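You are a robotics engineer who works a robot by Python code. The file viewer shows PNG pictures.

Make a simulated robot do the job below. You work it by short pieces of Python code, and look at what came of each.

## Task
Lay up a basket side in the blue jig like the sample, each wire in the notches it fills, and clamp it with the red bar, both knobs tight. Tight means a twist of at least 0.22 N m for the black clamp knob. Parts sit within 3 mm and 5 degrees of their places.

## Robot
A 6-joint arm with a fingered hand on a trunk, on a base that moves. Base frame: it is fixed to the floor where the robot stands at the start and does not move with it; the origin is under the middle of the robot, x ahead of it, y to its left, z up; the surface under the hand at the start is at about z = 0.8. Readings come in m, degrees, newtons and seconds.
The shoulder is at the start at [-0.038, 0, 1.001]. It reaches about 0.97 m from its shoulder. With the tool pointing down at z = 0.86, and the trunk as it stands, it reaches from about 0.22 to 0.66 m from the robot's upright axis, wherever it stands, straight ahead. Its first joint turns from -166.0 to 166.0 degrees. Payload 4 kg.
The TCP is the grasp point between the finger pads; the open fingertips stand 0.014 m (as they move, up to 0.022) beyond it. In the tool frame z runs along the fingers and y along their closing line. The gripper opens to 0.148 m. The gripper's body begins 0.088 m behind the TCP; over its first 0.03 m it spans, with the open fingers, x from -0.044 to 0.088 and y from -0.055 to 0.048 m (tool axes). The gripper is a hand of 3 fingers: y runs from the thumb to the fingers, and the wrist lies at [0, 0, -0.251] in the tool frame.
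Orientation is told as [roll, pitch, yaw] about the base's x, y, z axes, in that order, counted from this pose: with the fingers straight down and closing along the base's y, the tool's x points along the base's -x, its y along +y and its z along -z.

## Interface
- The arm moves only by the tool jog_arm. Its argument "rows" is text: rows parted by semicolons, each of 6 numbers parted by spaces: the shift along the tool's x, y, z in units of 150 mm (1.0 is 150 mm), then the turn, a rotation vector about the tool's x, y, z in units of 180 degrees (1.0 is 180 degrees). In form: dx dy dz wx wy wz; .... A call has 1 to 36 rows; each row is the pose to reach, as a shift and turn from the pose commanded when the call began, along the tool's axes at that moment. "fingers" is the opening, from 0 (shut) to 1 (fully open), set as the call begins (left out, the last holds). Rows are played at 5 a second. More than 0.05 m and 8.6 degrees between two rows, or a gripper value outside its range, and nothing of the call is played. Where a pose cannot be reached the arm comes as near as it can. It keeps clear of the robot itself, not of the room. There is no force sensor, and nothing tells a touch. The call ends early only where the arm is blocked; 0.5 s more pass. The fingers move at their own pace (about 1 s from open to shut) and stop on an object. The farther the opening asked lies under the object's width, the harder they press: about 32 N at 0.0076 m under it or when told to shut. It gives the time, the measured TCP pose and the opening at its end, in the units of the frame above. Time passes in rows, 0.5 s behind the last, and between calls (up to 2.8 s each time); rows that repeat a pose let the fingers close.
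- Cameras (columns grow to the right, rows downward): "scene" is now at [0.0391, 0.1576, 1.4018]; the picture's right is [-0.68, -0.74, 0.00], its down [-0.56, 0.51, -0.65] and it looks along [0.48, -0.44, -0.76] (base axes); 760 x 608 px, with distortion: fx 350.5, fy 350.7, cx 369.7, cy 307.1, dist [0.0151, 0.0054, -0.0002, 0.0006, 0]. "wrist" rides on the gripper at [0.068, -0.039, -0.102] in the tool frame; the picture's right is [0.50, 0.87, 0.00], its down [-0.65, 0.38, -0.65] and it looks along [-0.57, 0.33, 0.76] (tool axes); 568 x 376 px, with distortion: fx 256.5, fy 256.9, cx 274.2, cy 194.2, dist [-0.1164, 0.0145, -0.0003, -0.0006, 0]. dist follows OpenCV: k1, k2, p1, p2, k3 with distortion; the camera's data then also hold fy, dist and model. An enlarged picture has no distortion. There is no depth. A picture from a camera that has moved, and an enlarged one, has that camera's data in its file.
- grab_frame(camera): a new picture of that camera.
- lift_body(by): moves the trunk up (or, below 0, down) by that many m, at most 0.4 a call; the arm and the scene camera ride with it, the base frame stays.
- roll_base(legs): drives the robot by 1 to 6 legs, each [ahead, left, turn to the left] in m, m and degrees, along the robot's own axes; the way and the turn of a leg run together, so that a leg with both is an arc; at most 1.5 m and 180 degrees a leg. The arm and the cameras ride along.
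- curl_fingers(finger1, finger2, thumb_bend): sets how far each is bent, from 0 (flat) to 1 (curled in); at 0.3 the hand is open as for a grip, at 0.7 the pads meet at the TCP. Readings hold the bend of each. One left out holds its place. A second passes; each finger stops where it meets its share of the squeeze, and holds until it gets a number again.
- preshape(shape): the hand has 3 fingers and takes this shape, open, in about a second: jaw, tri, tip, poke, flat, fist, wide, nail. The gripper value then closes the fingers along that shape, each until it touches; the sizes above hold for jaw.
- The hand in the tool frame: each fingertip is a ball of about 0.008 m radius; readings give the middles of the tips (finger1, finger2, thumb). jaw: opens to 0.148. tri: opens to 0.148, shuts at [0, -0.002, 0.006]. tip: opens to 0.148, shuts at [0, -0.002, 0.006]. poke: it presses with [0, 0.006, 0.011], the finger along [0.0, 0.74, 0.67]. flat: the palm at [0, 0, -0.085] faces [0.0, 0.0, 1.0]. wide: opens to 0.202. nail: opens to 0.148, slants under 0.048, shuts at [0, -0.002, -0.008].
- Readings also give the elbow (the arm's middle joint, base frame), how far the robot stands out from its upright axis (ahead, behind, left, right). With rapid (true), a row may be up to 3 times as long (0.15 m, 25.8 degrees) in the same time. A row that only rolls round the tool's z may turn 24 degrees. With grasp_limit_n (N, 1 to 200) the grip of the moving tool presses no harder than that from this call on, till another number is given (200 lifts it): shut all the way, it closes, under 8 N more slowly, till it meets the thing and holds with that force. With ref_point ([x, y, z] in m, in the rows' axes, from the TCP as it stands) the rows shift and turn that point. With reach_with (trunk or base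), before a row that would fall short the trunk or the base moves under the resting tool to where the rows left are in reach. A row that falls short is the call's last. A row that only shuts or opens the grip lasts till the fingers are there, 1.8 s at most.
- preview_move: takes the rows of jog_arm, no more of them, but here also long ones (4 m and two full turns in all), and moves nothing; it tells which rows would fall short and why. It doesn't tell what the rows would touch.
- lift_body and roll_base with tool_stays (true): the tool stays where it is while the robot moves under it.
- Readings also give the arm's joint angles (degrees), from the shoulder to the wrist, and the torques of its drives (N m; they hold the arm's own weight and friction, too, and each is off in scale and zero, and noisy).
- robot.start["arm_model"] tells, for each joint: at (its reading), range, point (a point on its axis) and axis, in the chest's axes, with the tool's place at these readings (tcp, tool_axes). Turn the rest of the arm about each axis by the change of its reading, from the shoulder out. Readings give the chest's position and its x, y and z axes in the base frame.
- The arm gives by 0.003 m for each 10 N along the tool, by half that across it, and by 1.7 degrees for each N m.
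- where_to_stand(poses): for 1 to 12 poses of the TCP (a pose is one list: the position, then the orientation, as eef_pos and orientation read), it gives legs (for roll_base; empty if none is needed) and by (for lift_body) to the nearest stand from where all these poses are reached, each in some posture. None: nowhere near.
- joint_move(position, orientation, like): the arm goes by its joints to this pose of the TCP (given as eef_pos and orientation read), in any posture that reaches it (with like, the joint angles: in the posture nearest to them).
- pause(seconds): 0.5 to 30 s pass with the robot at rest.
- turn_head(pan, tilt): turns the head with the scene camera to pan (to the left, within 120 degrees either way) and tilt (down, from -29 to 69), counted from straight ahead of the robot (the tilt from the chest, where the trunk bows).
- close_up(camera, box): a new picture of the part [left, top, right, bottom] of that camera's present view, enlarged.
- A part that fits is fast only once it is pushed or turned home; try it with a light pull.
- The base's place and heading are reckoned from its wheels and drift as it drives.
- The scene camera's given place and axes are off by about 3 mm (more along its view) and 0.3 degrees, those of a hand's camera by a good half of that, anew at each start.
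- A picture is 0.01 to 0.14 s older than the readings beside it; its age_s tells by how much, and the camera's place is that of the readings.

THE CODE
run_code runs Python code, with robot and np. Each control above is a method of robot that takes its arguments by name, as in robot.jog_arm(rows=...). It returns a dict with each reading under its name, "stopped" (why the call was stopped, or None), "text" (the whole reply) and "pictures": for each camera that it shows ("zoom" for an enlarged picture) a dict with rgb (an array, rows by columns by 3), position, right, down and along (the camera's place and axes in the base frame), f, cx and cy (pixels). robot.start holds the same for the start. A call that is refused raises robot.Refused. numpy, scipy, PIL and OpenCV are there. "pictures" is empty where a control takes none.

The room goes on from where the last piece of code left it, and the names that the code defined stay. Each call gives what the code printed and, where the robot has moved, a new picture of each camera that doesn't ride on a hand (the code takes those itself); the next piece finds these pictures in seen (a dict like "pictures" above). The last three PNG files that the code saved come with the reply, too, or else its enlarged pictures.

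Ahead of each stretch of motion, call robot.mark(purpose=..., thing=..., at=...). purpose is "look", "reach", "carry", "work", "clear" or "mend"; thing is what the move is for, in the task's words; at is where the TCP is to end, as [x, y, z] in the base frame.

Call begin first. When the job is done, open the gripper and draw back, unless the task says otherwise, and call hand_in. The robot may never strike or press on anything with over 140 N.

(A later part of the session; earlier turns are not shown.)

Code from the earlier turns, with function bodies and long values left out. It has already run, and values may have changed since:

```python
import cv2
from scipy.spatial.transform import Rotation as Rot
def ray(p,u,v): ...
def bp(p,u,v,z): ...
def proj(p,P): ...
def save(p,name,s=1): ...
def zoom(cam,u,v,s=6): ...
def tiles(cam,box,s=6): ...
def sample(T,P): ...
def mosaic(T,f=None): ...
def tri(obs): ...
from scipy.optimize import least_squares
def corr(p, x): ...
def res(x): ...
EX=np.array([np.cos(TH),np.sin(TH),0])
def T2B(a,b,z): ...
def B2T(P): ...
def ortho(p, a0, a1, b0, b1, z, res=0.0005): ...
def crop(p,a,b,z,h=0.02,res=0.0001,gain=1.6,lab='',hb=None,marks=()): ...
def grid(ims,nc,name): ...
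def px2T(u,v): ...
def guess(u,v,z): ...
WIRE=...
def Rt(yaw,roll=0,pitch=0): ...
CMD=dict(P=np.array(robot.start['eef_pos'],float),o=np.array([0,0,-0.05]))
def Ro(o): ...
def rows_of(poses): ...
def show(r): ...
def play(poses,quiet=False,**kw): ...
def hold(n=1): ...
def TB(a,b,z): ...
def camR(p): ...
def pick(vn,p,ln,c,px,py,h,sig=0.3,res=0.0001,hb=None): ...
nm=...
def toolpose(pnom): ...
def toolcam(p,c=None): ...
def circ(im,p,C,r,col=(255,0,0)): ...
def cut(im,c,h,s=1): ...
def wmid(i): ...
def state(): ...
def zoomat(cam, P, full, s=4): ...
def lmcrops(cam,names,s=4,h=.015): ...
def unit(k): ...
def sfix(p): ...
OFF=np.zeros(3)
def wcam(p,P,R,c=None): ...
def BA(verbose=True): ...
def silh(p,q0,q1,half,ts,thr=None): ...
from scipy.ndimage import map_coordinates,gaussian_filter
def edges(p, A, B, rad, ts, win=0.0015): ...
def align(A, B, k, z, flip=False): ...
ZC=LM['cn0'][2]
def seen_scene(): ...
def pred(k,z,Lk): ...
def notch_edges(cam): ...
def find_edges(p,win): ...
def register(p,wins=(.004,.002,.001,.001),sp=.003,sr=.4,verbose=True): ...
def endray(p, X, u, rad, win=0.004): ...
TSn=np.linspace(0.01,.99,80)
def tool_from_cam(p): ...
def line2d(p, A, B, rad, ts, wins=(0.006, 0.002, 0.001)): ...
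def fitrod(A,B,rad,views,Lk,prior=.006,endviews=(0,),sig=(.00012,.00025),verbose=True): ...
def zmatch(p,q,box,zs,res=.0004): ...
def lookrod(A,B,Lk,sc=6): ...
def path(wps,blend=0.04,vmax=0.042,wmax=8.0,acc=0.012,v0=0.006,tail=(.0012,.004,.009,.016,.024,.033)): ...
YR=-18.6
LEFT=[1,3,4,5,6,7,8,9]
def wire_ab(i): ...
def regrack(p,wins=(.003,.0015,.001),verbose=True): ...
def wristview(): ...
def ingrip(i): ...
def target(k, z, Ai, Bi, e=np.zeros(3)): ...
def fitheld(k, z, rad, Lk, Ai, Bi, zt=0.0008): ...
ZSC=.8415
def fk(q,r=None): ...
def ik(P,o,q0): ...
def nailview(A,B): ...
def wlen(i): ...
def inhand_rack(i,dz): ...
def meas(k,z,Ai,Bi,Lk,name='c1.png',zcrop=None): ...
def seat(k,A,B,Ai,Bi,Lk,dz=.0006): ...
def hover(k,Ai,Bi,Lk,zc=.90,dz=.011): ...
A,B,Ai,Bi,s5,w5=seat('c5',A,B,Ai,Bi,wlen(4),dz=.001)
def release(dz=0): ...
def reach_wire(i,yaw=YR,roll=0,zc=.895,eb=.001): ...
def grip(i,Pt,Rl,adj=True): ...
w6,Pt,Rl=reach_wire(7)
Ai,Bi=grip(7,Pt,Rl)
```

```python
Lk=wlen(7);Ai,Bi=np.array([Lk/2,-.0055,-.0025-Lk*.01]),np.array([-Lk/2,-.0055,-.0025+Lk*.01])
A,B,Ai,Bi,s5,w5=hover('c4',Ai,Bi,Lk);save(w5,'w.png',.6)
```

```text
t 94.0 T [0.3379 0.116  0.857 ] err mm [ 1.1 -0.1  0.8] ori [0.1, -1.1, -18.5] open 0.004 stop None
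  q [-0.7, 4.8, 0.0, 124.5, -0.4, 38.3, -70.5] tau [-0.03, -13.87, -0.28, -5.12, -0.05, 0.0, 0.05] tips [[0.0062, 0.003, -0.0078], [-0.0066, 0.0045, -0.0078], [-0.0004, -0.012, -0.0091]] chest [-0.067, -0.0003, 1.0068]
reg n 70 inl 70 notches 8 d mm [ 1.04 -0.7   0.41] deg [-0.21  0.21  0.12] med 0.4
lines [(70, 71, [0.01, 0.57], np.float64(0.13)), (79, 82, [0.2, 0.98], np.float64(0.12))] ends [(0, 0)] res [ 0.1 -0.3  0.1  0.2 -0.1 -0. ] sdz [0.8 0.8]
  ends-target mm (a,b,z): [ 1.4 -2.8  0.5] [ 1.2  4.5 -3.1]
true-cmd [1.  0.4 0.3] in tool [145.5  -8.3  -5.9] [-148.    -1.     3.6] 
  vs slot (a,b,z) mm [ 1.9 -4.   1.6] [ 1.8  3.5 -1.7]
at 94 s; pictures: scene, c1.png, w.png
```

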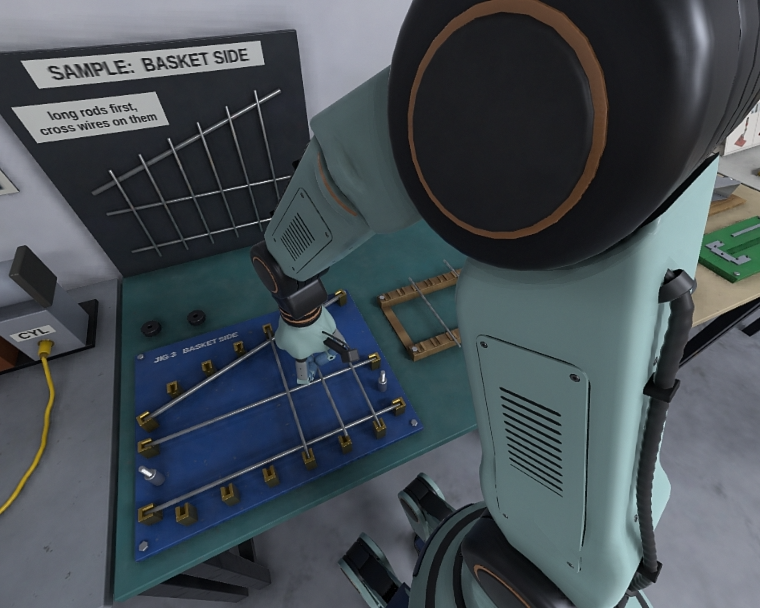

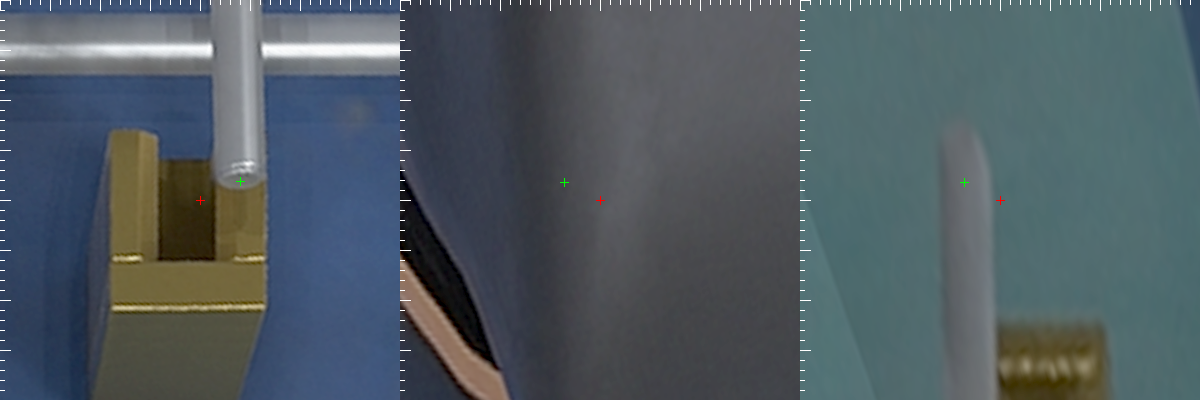

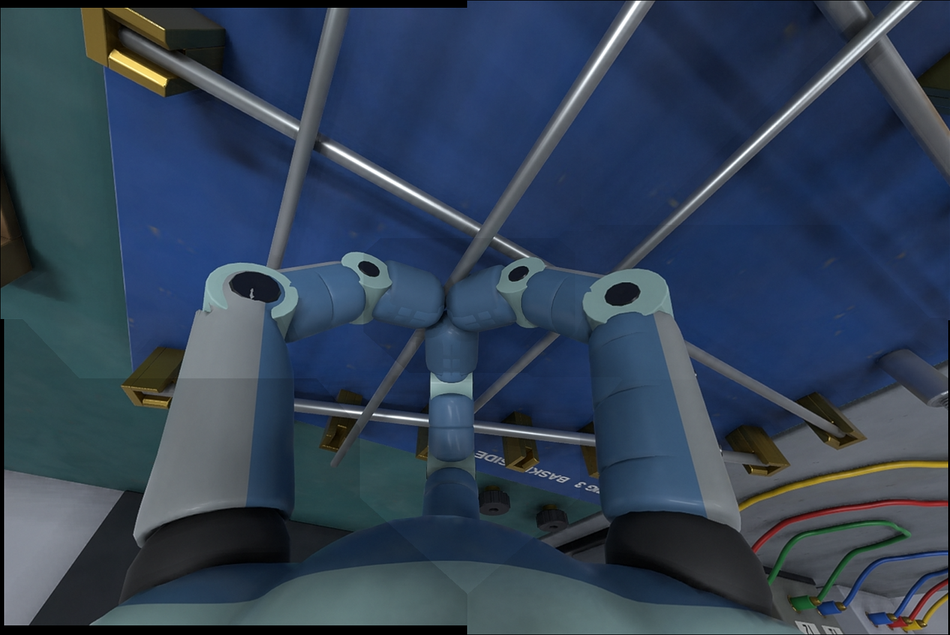

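```python
def seat(k,A,B,Ai,Bi,Lk,dz=.001,da=-.0005):
    P1,o1=align(A,B,k,ZC+.0055);P2,o2=align(A,B,k,ZSC+dz);P1+=EX*da;P2+=EX*da
    r=play(path([(P1,o1),(P2,o2)],blend=.002,vmax=.0045,wmax=.7,v0=.003,acc=.002,tail=(.0012,.003)))
    return meas(k,ZSC,Ai,Bi,Lk,zcrop=ZC)
A,B,Ai,Bi,s5,w5=seat('c4',A,B,Ai,Bi,Lk)
```

```text
t 95.5 T [0.3346 0.1171 0.8396] err mm [ 0.1  0.7 -1.4] ori [-0.1, -2.0, -19.8] open 0.004 stop None
  q [-1.2, 6.2, 0.0, 126.2, -1.8, 34.6, -67.6] tau [0.23, -13.42, -0.3, -5.14, 0.0, 0.01, 0.04] tips [[0.0062, 0.003, -0.0078], [-0.0066, 0.0045, -0.0078], [-0.0004, -0.012, -0.0091]] chest [-0.067, -0.0003, 1.0068]
reg n 75 inl 71 notches 8 d mm [ 0.42  0.2  -0.74] deg [-0.09  0.01 -0.3 ] med 0.43
lines [(64, 65, [0.05, 0.54], np.float64(0.15)), (84, 89, [0.2, 0.84], np.float64(0.17))] ends [(0, 0), (1, 1)] res [-0.1  0.1  0.1 -0.1 -0.1  0.  -0.1] sdz [0.8 0.3]
  ends-target mm (a,b,z): [ 2.  -0.1  1.1] [ 2.  -0.2 -0. ]
true-cmd [ 0.5  0.7 -1. ] in tool [143.4  -8.4  -6.9] [-150.    -1.2    3.7] 
  vs slot (a,b,z) mm [ 1.  -0.2  0.6] [ 0.9  0.6 -0.1]
at 96 s; pictures: scene, c1.png
```

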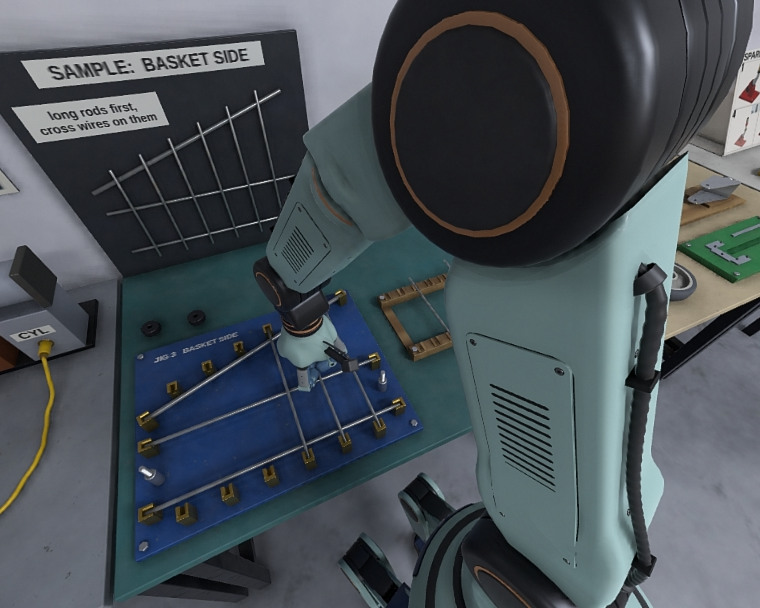

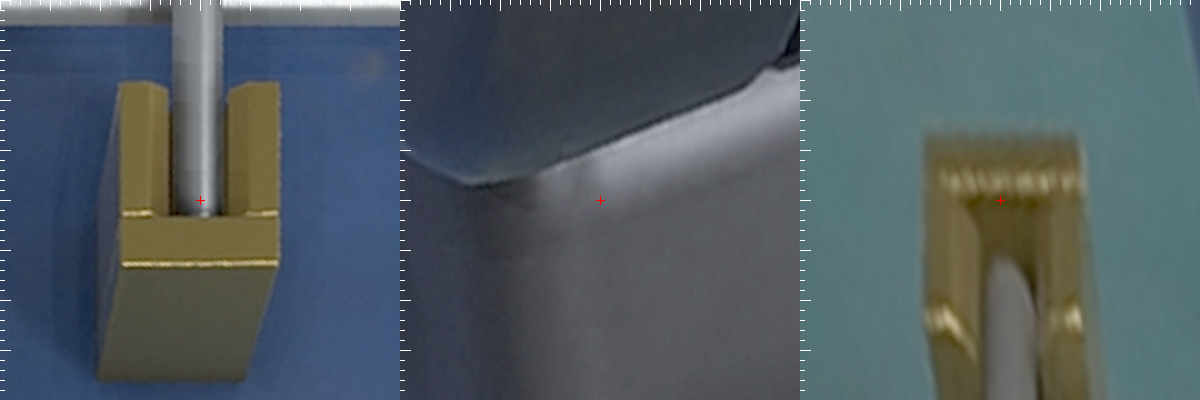

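```python
def regrack(p,wins=(.003,.0015,.001),verbose=True):
    p0=p;x=np.zeros(6)
    for win in wins:
        E=[];EN=[]
        for i in LEFT:
            A,B=wire_ab(i);rad=WIRE[i][2]/2;u=(B-A)/np.linalg.norm(B-A)
            for e in edges(p,A,B,rad,np.linspace(.02,.98,50),win): E.append((A,u,rad*e[2],camR(p).T@e[1],np.linalg.norm(A+(B-A)*e[3]-p['position'])))
            for X,uu in((B,u),(A,-u)):
                if (X-p['position'])@p['along']<.03: continue
                q=endray(p,X,uu,rad,win*2.5)
                if q: EN.append((X+q[1]*(rad-.0003),uu,camR(p).T@ray(p,*q[0])[1]))
        p0['_g']=p['_g']
        Aa,Uu,Rr,Dc,Ds=[np.array([e[k] for e in E]) for k in range(5)]
        def f(x):
            q=corr(p0,x);R=camR(q);D=Dc@R.T;n=np.cross(Uu,D);n/=np.linalg.norm(n,axis=1)[:,None]
            r=[(np.sum((q['position']-Aa)*n,1)-Rr)/(.00015+Ds*.0015),x[:3]/.0012,x[3:]/np.radians(.2)]
            for X,u,dc in EN:
                d=R@dc;e=u-d*(u@d);r.append([(X-q['position'])@e/np.linalg.norm(e)/.0003])
            return np.concatenate(r)
        s=least_squares(f,x,x_scale=.001,loss='cauchy',f_scale=1.5);x=s.x;p=corr(p0,x)
    if verbose: print('rack n',len(E),'inl',int((np.abs(s.fun[:len(E)])<2).sum()),'ends',np.round(s.fun[len(E)+6:],1),'med',np.median(np.abs(s.fun[:len(E)])).round(2))
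    return p
OFF[:]=TB(.0004,.0007,-.0008)
_target=target
def target(*a,**k):
    P,o=_target(*a,**k);o[2]=CMD['o'][2]+(o[2]-CMD['o'][2]+180)%360-180;return P,o
for k in('c0','c1','c2'): nm[k]=('cf'+k[1],'cn'+k[1])
release()
YF=YR-180
w6,Pt,Rl=reach_wire(6,yaw=YF,eb=.0006);save(w6,'w.png',.6)
```

```text
t 96.6 T [0.3346 0.1171 0.8397] err mm [ 0.1  0.7 -1.3] ori [-0.1, -2.0, -19.8] open 0.0253 stop None
  q [-1.2, 6.1, 0.0, 126.2, -1.8, 34.7, -67.6] tau [0.15, -13.49, -0.08, -4.86, -0.03, -0.01, 0.05] tips [[0.0174, 0.011, -0.0089], [-0.0191, 0.0107, -0.0082], [-0.0002, -0.0215, -0.0088]] chest [-0.067, -0.0003, 1.0068]
t 102.9 T [ 0.385  -0.2792  0.8197] err mm [ 0.1  0.4 -1.2] ori [0.1, 0.1, 161.5] open 0.026 stop None
  q [52.7, 25.7, 0.0, 103.9, 12.8, 44.3, 47.2] tau [2.5, -18.59, -0.43, -5.1, 0.05, 0.0, 0.02] tips [[0.0175, 0.0102, -0.0075], [-0.0191, 0.0107, -0.0082], [-0.0002, -0.0215, -0.0088]] chest [-0.067, -0.0003, 1.0068]
rack n 77 inl 72 ends [-0.1  0.1  0.1] med 0.42
true-cmd mm [-0.1 -1.2 -1.2] rot [-0.02  0.19  0.03] wire mid in tool mm [ 0.1 -7.  -3.9]
at 103 s; pictures: scene, w.png
```

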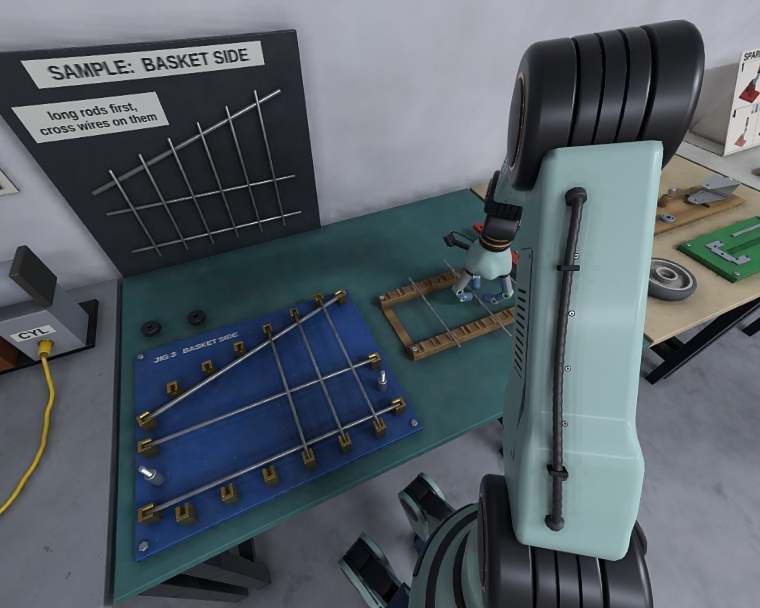

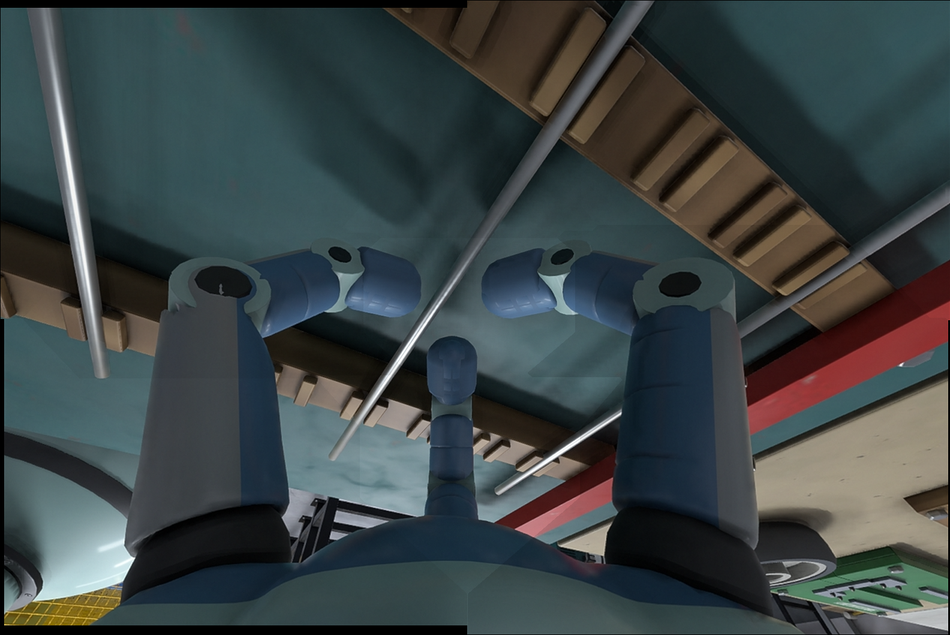

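```python
def grip(i,Pt,Rl,adj=True):
    A0,B0=wire_ab(i);m=Rl.T@((A0+B0)/2-Pt)
    d=Rl@(m-np.array([0,-.0052,-.0035]))*adj
    if np.linalg.norm(d)<.0007: r=play(hold(1),fingers=0,grasp_limit_n=5)
    else: r=play([(CMD['P']+d,CMD['o'])]*6,fingers=0,grasp_limit_n=5)
    LEFT.remove(i);Lk=wlen(i)
    z=zoom('wrist',272,170,2.5);save(z,'zh.png',1.2)
    assert .002<r['opening']<.006 and r['fingertips'][2][1]<-.0098,r['opening']
    return np.array([Lk/2,-.0052-Lk*.006,-.0022-Lk*.014]),np.array([-Lk/2,-.0052+Lk*.006,-.0022+Lk*.014])
def hover(k,Ai,Bi,Lk,zc=.90,dz=.011,e=(.0003,-.0003,-.0005)):
    H,o=target(k,ZC+dz,Ai,Bi,TB(*e));P=CMD['P'].copy()
    robot.mark(purpose='carry',thing='cross wire',at=list(H-[0,0,dz+.005]))
    pp=path([(np.r_[P[:2],zc],CMD['o']),(np.r_[H[:2],zc],o),(H,o)],blend=.04,v0=.004,acc=.007,vmax=.036)
    r=play(pp);return meas(k,ZC+dz,Ai,Bi,Lk)
WBAR2=w6
Ai,Bi=grip(6,Pt,Rl);Lk=wlen(6)
A,B,Ai,Bi,s5,w5=hover('c2',Ai,Bi,Lk);save(w5,'w.png',.6)
```

```text
t 104.6 T [ 0.3858 -0.2774  0.8206] err mm [ 0.8  0.3 -0.7] ori [0.1, 0.1, 161.5] open 0.0042 stop None
  q [52.5, 25.5, 0.0, 104.2, 12.9, 44.1, 47.3] tau [2.35, -18.47, -0.1, -4.95, -0.01, -0.02, 0.06] tips [[0.0065, 0.0031, -0.0075], [-0.006, 0.0044, -0.0075], [0.0002, -0.0123, -0.008]] chest [-0.067, -0.0002, 1.0068]
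t 109.7 T [0.3175 0.2279 0.8553] err mm [ 0.6  0.4 -0.7] ori [0.0, -1.8, 160.9] open 0.0038 stop None
  q [-16.1, 10.5, 0.0, 116.3, -3.1, 43.9, 127.2] tau [-0.45, -15.64, -0.17, -5.03, 0.01, -0.01, 0.02] tips [[0.0074, 0.0038, -0.0092], [-0.0061, 0.004, -0.0098], [0.0002, -0.0123, -0.008]] chest [-0.067, -0.0003, 1.0068]
reg n 57 inl 56 notches 8 d mm [ 0.45 -0.41 -0.86] deg [-0.21  0.12 -0.18] med 0.35
lines [(62, 62, [0.06, 0.98], np.float64(0.13)), (52, 61, [0.15, 0.78], np.float64(-0.08))] ends [(1, 0)] res [-0.1  0.1  0.4 -0.4  0.1 -0. ] sdz [0.7 0.8]
  ends-target mm (a,b,z): [ 1.  -1.9 -4.1] [1.4 0.6 5.3]
true-cmd [ 0.7 -0.1 -1.4] in tool [128.   -4.8  -1.7] [-125.6   -4.2   -4. ] 
  vs slot (a,b,z) mm [ 1.4 -1.2 -5.4] [1.7 0.3 4.8]
at 110 s; pictures: scene, zh.png, c1.png, w.png
```

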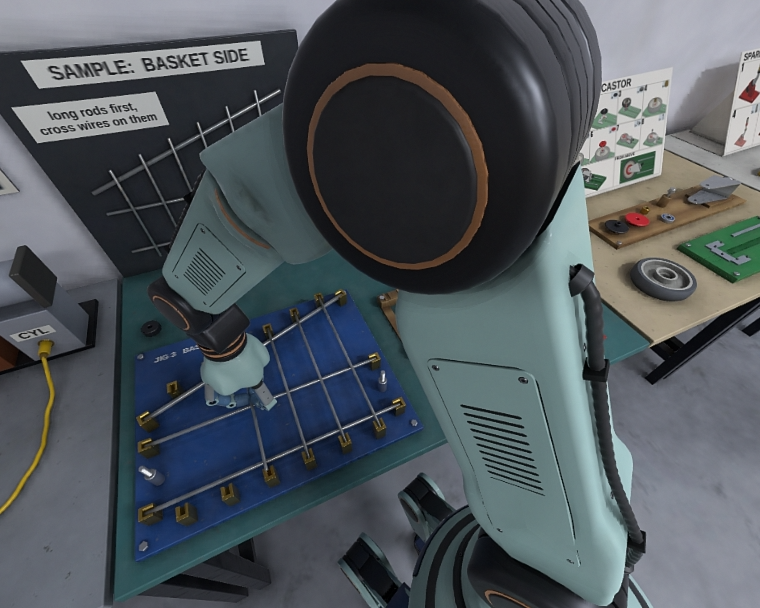

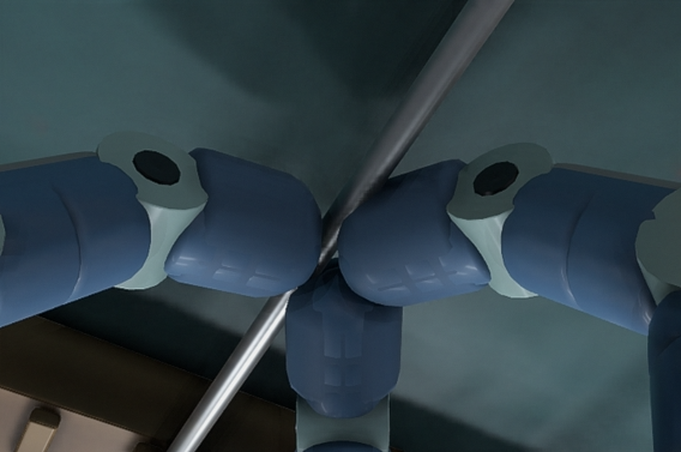

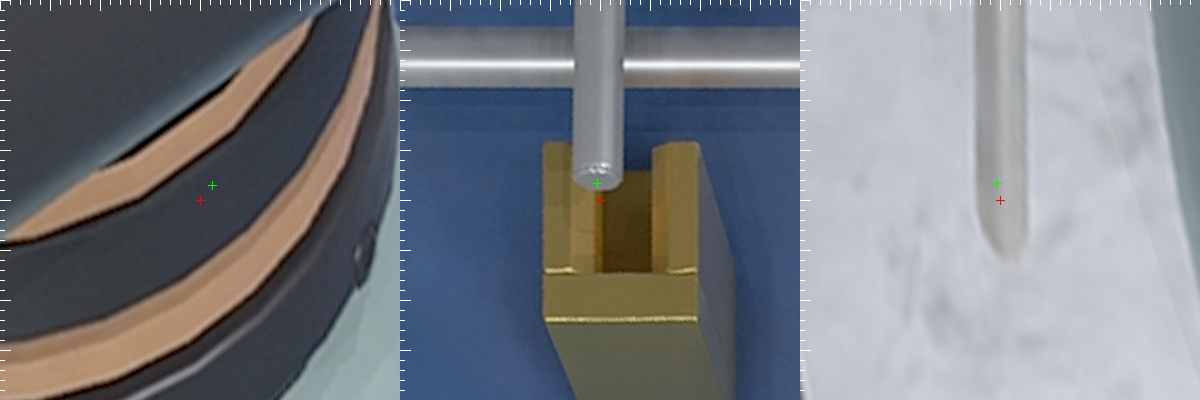

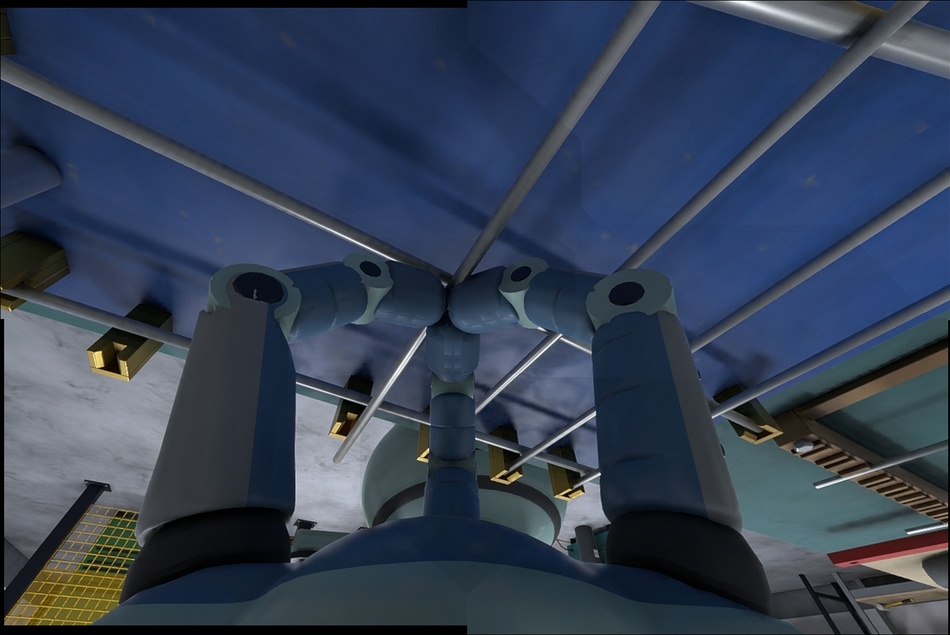

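```python
A=A+TB(-.0004,0,-.0006);B=B+TB(-.0004,0,.0012)
A,B,Ai,Bi,s5,w5=seat('c2',A,B,Ai,Bi,Lk,dz=.0012,da=0)
```

```text
t 111.6 T [0.3157 0.2287 0.8407] err mm [-0.2  0.7 -0.2] ori [0.1, 0.9, 161.0] open 0.0041 stop None
  q [-17.2, 11.0, 0.0, 118.7, -6.3, 39.0, 130.8] tau [-0.55, -14.96, -0.47, -5.36, 0.06, -0.32, 0.0] tips [[0.0074, 0.0038, -0.0092], [-0.0061, 0.004, -0.0098], [0.0001, -0.0113, -0.0078]] chest [-0.0671, -0.0004, 1.0068]
reg n 61 inl 59 notches 7 d mm [0.85 0.52 0.42] deg [-0.26 -0.1   0.08] med 0.47
lines [(58, 62, [0.07, 0.95], np.float64(0.13)), (57, 71, [0.15, 0.97], np.float64(-0.03))] ends [(1, 0)] res [-0.1  0.1  0.2 -0.2  0.  -0. ] sdz [0.7 0.6]
  ends-target mm (a,b,z): [ 0.2 -0.1 -2.1] [ 0.2 -0.   2.8]
true-cmd [ 0.7  1.2 -0.1] in tool [128.2  -4.8   0.5] [-125.3   -4.2   -6.8] 
  vs slot (a,b,z) mm [0.7 0.5 0.9] [0.7 2.1 4.2]
at 112 s; pictures: scene, c1.png
```

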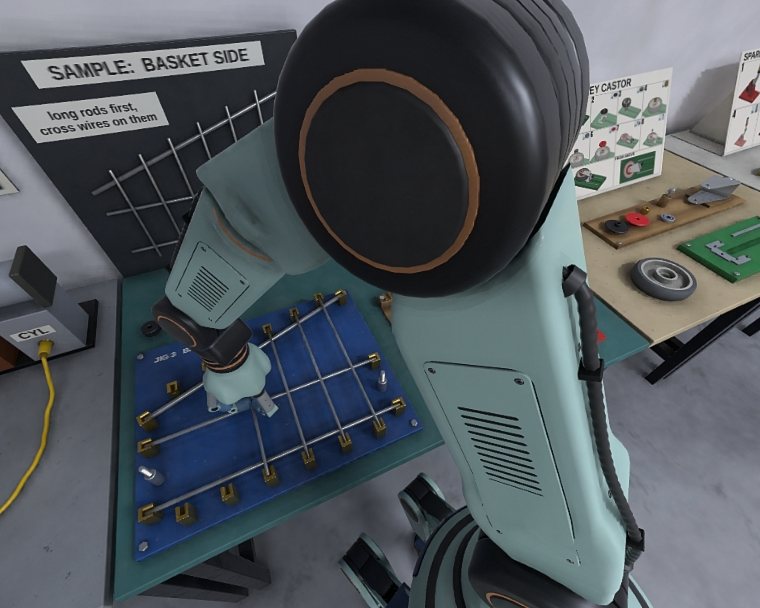

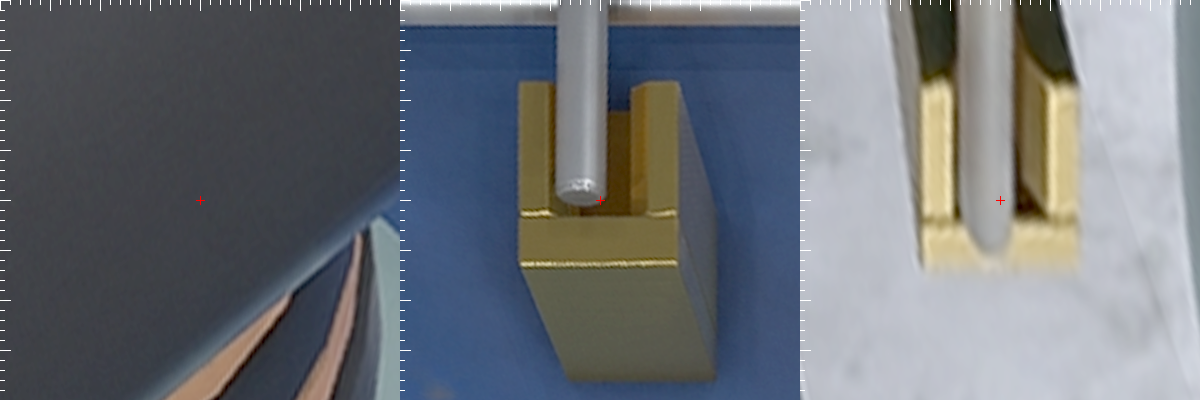

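```python
P2,o2=align(A,B,'c2',ZSC+.0015);o2[:2]=(o2[:2]+CMD['o'][:2])/2;print(B2T(P2-CMD['P'])*1e3,o2-CMD['o'])
r=play([(P2,o2)]*2)
A,B,Ai,Bi,s5,w5=meas('c2',ZSC,Ai,Bi,Lk,zcrop=ZC)
```

```text
[-0.6136 -1.267  -1.066 ] [-0.0011  0.3751  0.3609]
t 112.4 T [0.315  0.2274 0.8397] err mm [-0.3  0.7 -0.2] ori [-0.2, 1.6, 161.6] open 0.0038 stop None
  q [-17.3, 10.6, 0.0, 119.7, -6.8, 37.7, 130.8] tau [0.0, -14.96, -0.32, -5.35, 0.04, -0.08, 0.03] tips [[0.0074, 0.0038, -0.0092], [-0.0061, 0.004, -0.0098], [0.0001, -0.0113, -0.0078]] chest [-0.067, -0.0003, 1.0068]
reg n 60 inl 58 notches 7 d mm [-0.03 -0.06  0.55] deg [ 0.14 -0.11 -0.08] med 0.38
lines [(57, 61, [0.1, 0.95], np.float64(0.13)), (65, 78, [0.15, 0.95], np.float64(0.01))] ends [(1, 0), (1, 1)] res [ 0.  -1.  -0.1  2.   0.5 -0.9 -0. ] sdz [0.7 0.3]
  ends-target mm (a,b,z): [ 0.3 -0.5 -0.2] [0.3 0.4 0.9]
true-cmd [ 0.5  1.  -0.4] in tool [128.5  -4.2   0.7] [-125.    -4.6   -7.7] 
  vs slot (a,b,z) mm [ 0.  -0.5  0.7] [ 0.  -0.1  2.2]
at 112 s; pictures: scene, c1.png
```

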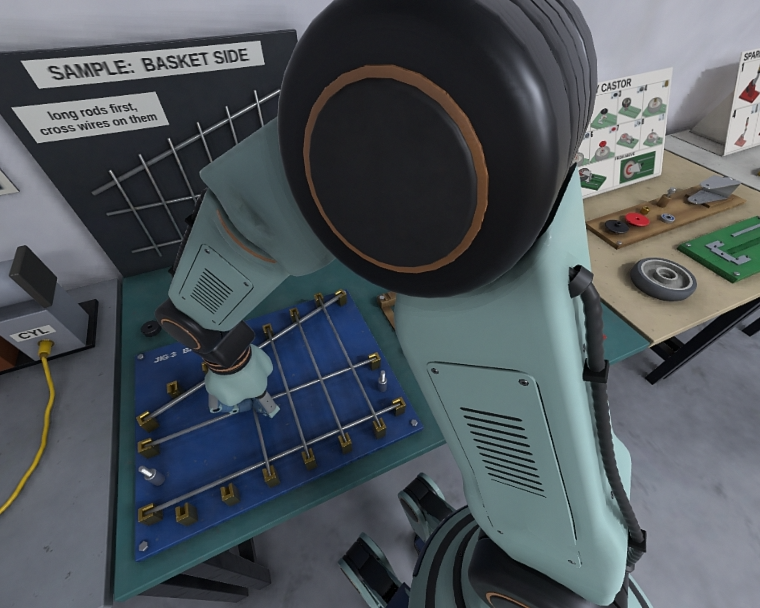

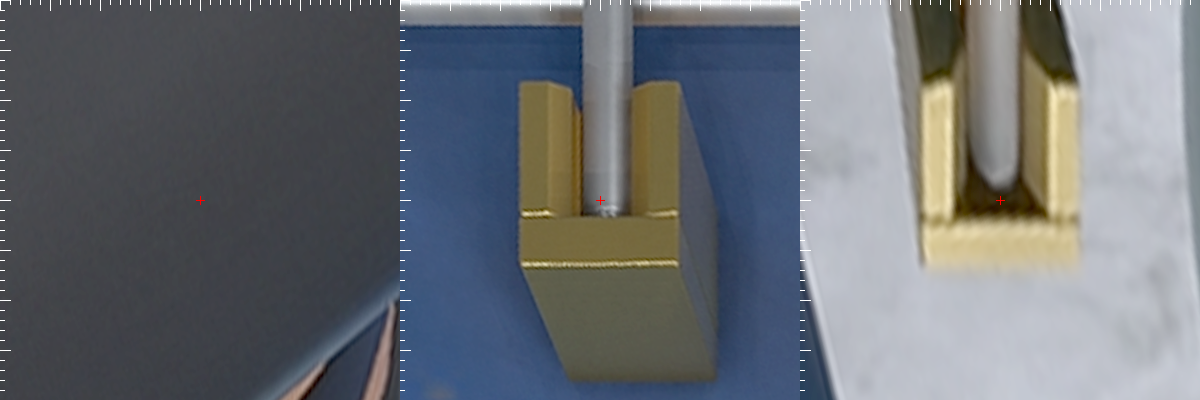

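```python
release()
w6,Pt,Rl=reach_wire(3,yaw=YF,eb=-.0005);save(w6,'w.png',.6)
sc=sfix(mosaic(tiles('scene',[125,270,410,530],4),1400));save(ortho(sc,.16,.53,-.03,.43,.8415,.0004),'o1.png')
```

```text
t 113.4 T [0.3151 0.2274 0.8399] err mm [-0.2  0.7  0. ] ori [-0.2, 1.6, 161.6] open 0.025 stop None
  q [-17.3, 10.6, 0.0, 119.6, -6.7, 37.8, 130.7] tau [-0.51, -15.14, -0.2, -4.97, -0.03, 0.02, 0.04] tips [[0.0174, 0.0099, -0.0076], [-0.0185, 0.0108, -0.008], [0.0006, -0.0208, -0.0082]] chest [-0.067, -0.0003, 1.0068]
t 117.5 T [ 0.3864 -0.1697  0.8208] err mm [ 1.4  0.6 -0.1] ori [-0.2, 0.1, 161.5] open 0.0253 stop None
  q [40.9, 18.3, 0.0, 114.3, 12.0, 39.5, 58.8] tau [1.24, -16.39, -0.32, -5.24, -0.12, 0.1, 0.05] tips [[0.0174, 0.0099, -0.0076], [-0.0185, 0.0108, -0.008], [0.0006, -0.0208, -0.0082]] chest [-0.067, -0.0003, 1.0068]
rack n 52 inl 50 ends [] med 0.28
true-cmd mm [-1.5 -1.5 -4. ] rot [-0.13  0.01  0.05] wire mid in tool mm [ 1.5 -6.2 -6.7]
at 117 s; pictures: scene, w.png, o1.png
```

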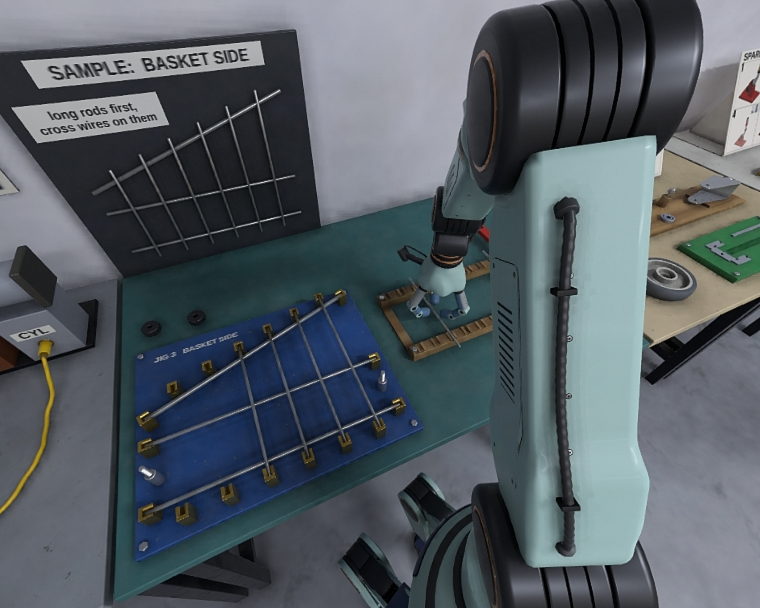

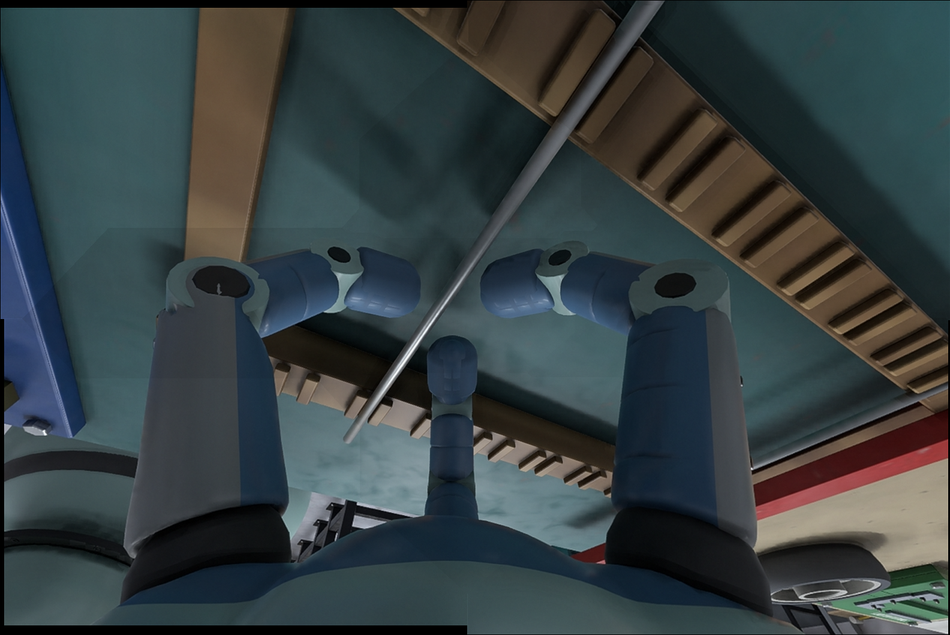

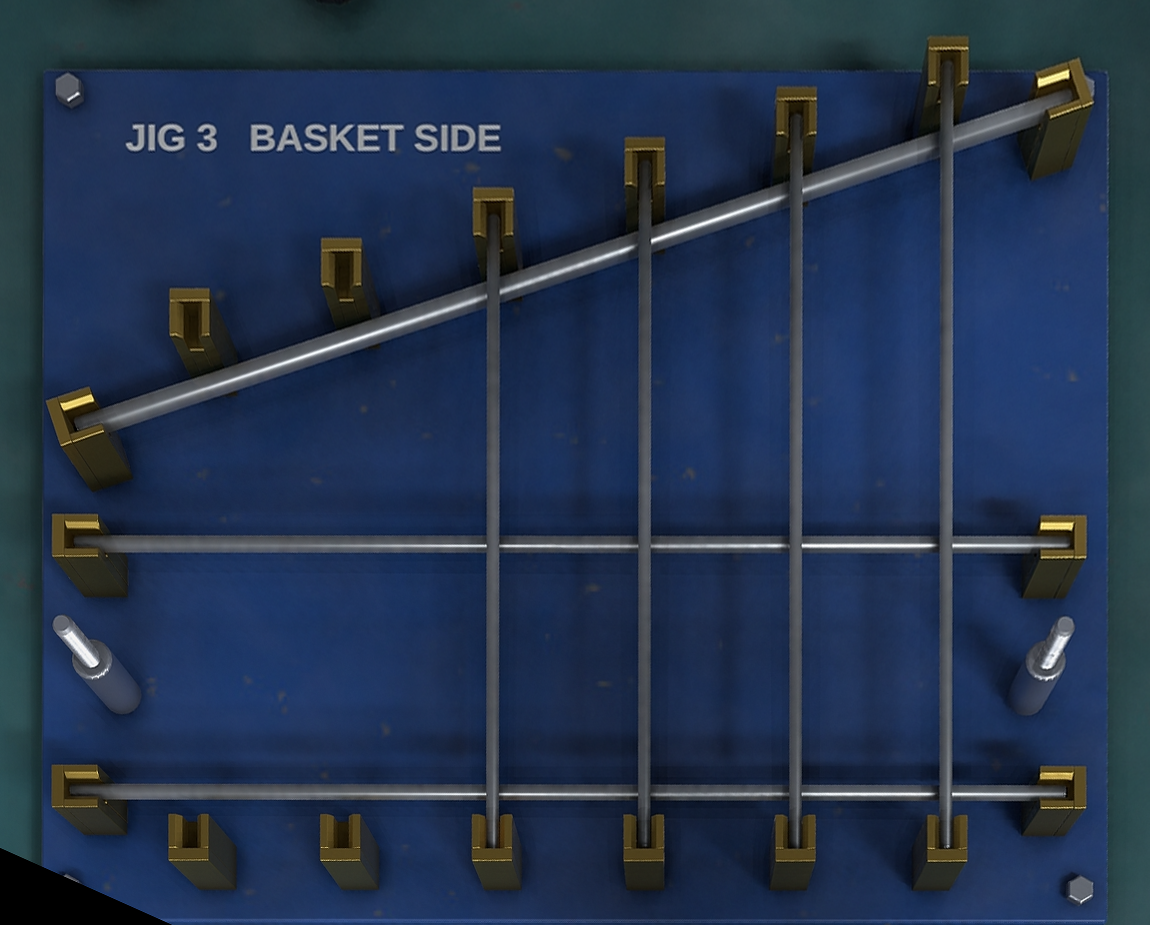

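```python
def patchreg(p,ref,pts,shift,h=.012,search=.005,res=.0003,sp=.0015,sr=.2):
    O=[]
    for X in pts:
        Xr=np.array(X)+shift
        t=ortho(ref,Xr[0]-h,Xr[0]+h,Xr[1]-h,Xr[1]+h,Xr[2],res);im=ortho(p,X[0]-h-search,X[0]+h+search,X[1]-h-search,X[1]+h+search,X[2],res)
        if (t.sum(2)<4).mean()>.01 or (im.sum(2)<4).mean()>.01: continue
        f_=lambda q:(lambda g:gaussian_filter(g,1)-gaussian_filter(g,6))(np.log(q[...,0].astype(np.float32)+8))
        c=cv2.matchTemplate(f_(im),f_(t),cv2.TM_CCOEFF_NORMED);j,i=np.unravel_index(c.argmax(),c.shape)
        if c.max()<.7 or not(0<i<c.shape[1]-1 and 0<j<c.shape[0]-1): continue
        sub=lambda a,b,c_:(a-c_)/(2*(a-2*b+c_))
        da=search-(j+sub(*c[j-1:j+2,i]))*res;db=search-(i+sub(*c[j,i-1:i+2]))*res
        O.append((TB(*X),proj(p,TB(X[0]+da,X[1]+db,X[2]))[0],c.max(),da,db))
    X=np.array([o[0] for o in O]);U=np.array([o[1] for o in O])
    f=lambda x:np.r_[(proj(corr(p,x),X)-U).ravel()/.8,x[:3]/sp,x[3:]/np.radians(sr)]
    s=least_squares(f,np.zeros(6),x_scale=.001,loss='cauchy',f_scale=1.5)
    print('patches',len(O),'res',np.round(np.abs(s.fun[:-6]).reshape(-1,2).max(1),1));return corr(p,s.x)
def ingrip2(i,ref,iref):
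    p=wristview();b0=wmid(i)[1]
    pts=[(a_,b0+k*.018,.8235) for a_ in(.310,.460) for k in range(-8,4) if k not in(0,)]
    p=patchreg(p,ref,pts,np.array([0,wmid(iref)[1]-b0,0]));Pt,Rl=tool_from_cam(p);A,B=wire_ab(i)
    l=line2d(p,A,B,.0025,TSn)
    print('true-cmd mm',np.round(B2T(Pt-CMD['P'])*1e3,1),'rot',np.round(np.degrees(Rot.from_matrix(Rl@Ro(CMD['o']).T).as_rotvec()),2),'wire mid in tool mm',np.round(Rl.T@((A+B)/2-Pt)*1e3,1),'wire line off',np.round(B2T(l['A']-A)*1e3,1),np.round(B2T(l['B']-B)*1e3,1));return p,Pt,Rl
w6,Pt,Rl=ingrip2(3,WBAR2,6)
```

```text
patches 8 res [1.  6.4 0.2 0.4 0.7 4.4 0.3 0.5]
true-cmd mm [-1.5 -0.5 -0.7] rot [0.15 0.04 0.13] wire mid in tool mm [ 1.5 -5.2 -3.4] wire line off [-0.  -0.2  0.1] [ 0.   0.1 -0. ]
at 117 s; pictures: 724_zoom.png, 725_zoom.png, 726_zoom.png
```

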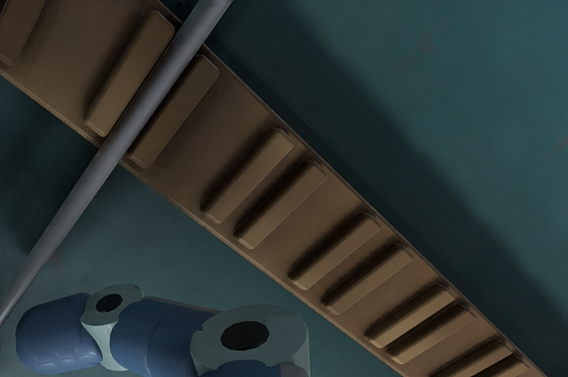

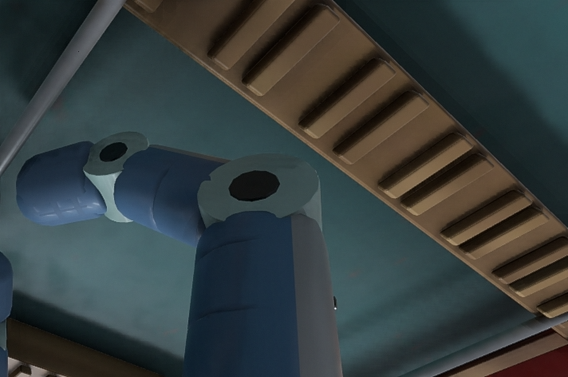

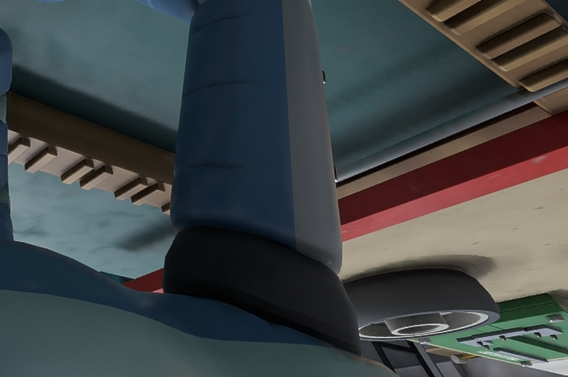

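```python
grip(3,Pt,Rl,adj=False);Lk=wlen(3)
Ai,Bi=np.array([Lk/2+.001,-.005,-.0025]),np.array([-Lk/2+.001,-.005,-.0025])
A,B,Ai,Bi,s5,w5=hover('c0',Ai,Bi,Lk,e=(.0005,.0005,-.0007));save(w5,'w.png',.6)
```

```text
t 118.8 T [ 0.3863 -0.1698  0.8213] err mm [1.3 0.5 0.4] ori [-0.2, 0.1, 161.5] open 0.0034 stop None
  q [40.9, 18.2, 0.0, 114.3, 12.0, 39.5, 58.8] tau [1.37, -16.31, -0.22, -4.53, 0.04, -0.1, 0.02] tips [[0.0063, 0.0041, -0.0082], [-0.0073, 0.0038, -0.0079], [-0.0003, -0.0118, -0.0076]] chest [-0.0671, -0.0004, 1.0068]
t 124.0 T [0.2951 0.3476 0.8567] err mm [-0.9  0.4  0.8] ori [-0.2, 0.0, 161.5] open 0.0032 stop None
  q [-30.6, 18.1, 0.0, 104.9, -7.7, 47.3, 143.8] tau [-1.26, -17.4, -0.48, -5.4, -0.06, -0.06, 0.03] tips [[0.0073, 0.005, -0.0081], [-0.0071, 0.005, -0.0081], [-0.0009, -0.0106, -0.0073]] chest [-0.067, -0.0003, 1.0068]
reg n 68 inl 60 notches 9 d mm [-0.32  0.71  0.83] deg [ 0.09 -0.08 -0.17] med 0.34
lines [(57, 59, [0.41, 0.97], np.float64(0.08)), (59, 72, [0.08, 0.79], np.float64(0.04))] ends [(1, 0)] res [ 0.1 -0.1 -0.1  0.  -0.   0. ] sdz [0.6 0.5]
  ends-target mm (a,b,z): [-0.1  1.3  1.6] [-0.1 -3.4 -2. ]
true-cmd [ 0.1  1.7 -0.1] in tool [107.7  -6.3  -4.1] [-105.9   -1.6   -0.5] 
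  vs slot (a,b,z) mm [-0.5  2.6  2.2] [-0.4 -2.4 -1.3]
at 124 s; pictures: scene, zh.png, c1.png, w.png
```

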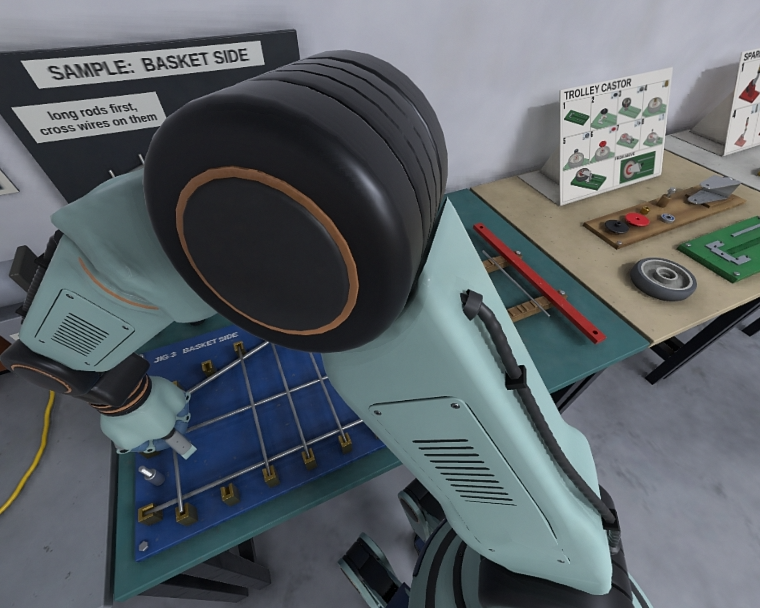

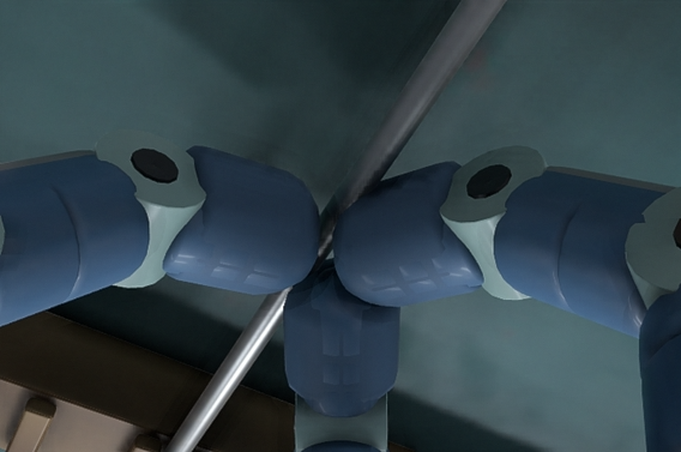

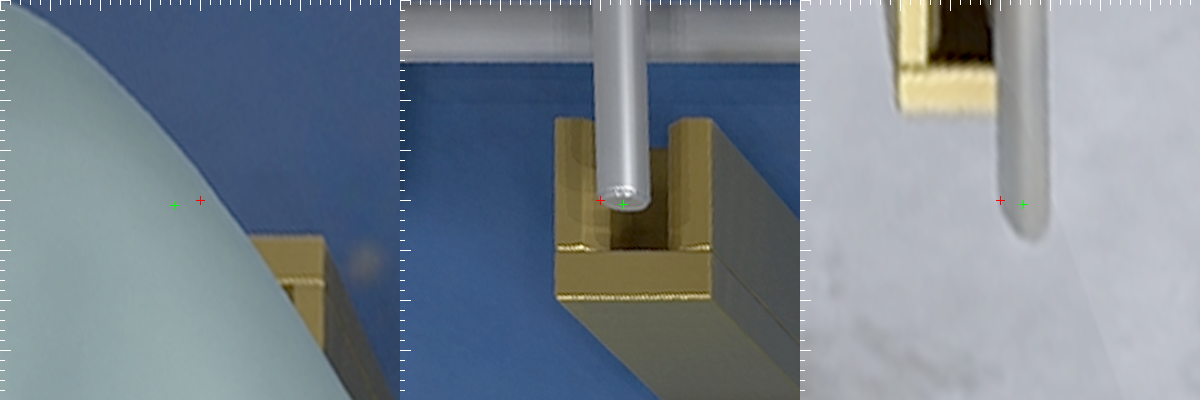

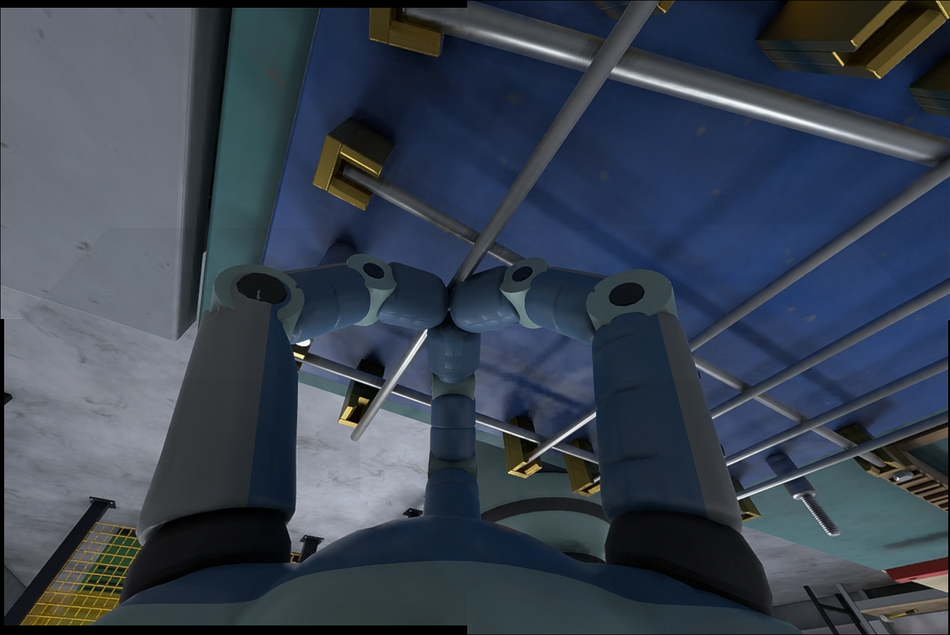

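```python
seen_scene();SBAR=sfix(mosaic(tiles('scene',[465,215,620,350],6),2100))
A,B,Ai,Bi,s5,w5=seat('c0',A,B,Ai,Bi,Lk,dz=.001,da=0)
```

```text
t 125.5 T [0.2971 0.3475 0.8397] err mm [ 0.8  0.4 -0.6] ori [-0.1, -0.9, 160.3] open 0.0032 stop None
  q [-29.9, 20.0, 0.0, 104.8, -6.7, 46.1, 143.9] tau [-1.53, -19.08, -0.16, -5.5, -0.06, -0.06, 0.05] tips [[0.0073, 0.005, -0.0081], [-0.0071, 0.005, -0.0081], [0.0004, -0.0105, -0.008]] chest [-0.067, -0.0003, 1.0068]
reg n 70 inl 67 notches 7 d mm [1.05 0.44 0.67] deg [ 0.14  0.   -0.21] med 0.4
lines [(58, 59, [0.39, 0.95], np.float64(0.11)), (73, 85, [0.08, 0.89], np.float64(0.05))] ends [(1, 0), (1, 1)] res [ 0.1 -1.1 -0.3  2.1  0.7 -1.3 -0. ] sdz [0.5 0.3]
  ends-target mm (a,b,z): [ 1.  -0.3  0.3] [ 1.   0.1 -0.4]
true-cmd [ 1.6  1.3 -0.3] in tool [108.7  -6.   -4.4] [-104.9   -1.7   -0.2] 
  vs slot (a,b,z) mm [ 2.5 -0.6  1.2] [ 2.5 -0.5  0.3]
at 125 s; pictures: scene, c1.png
```

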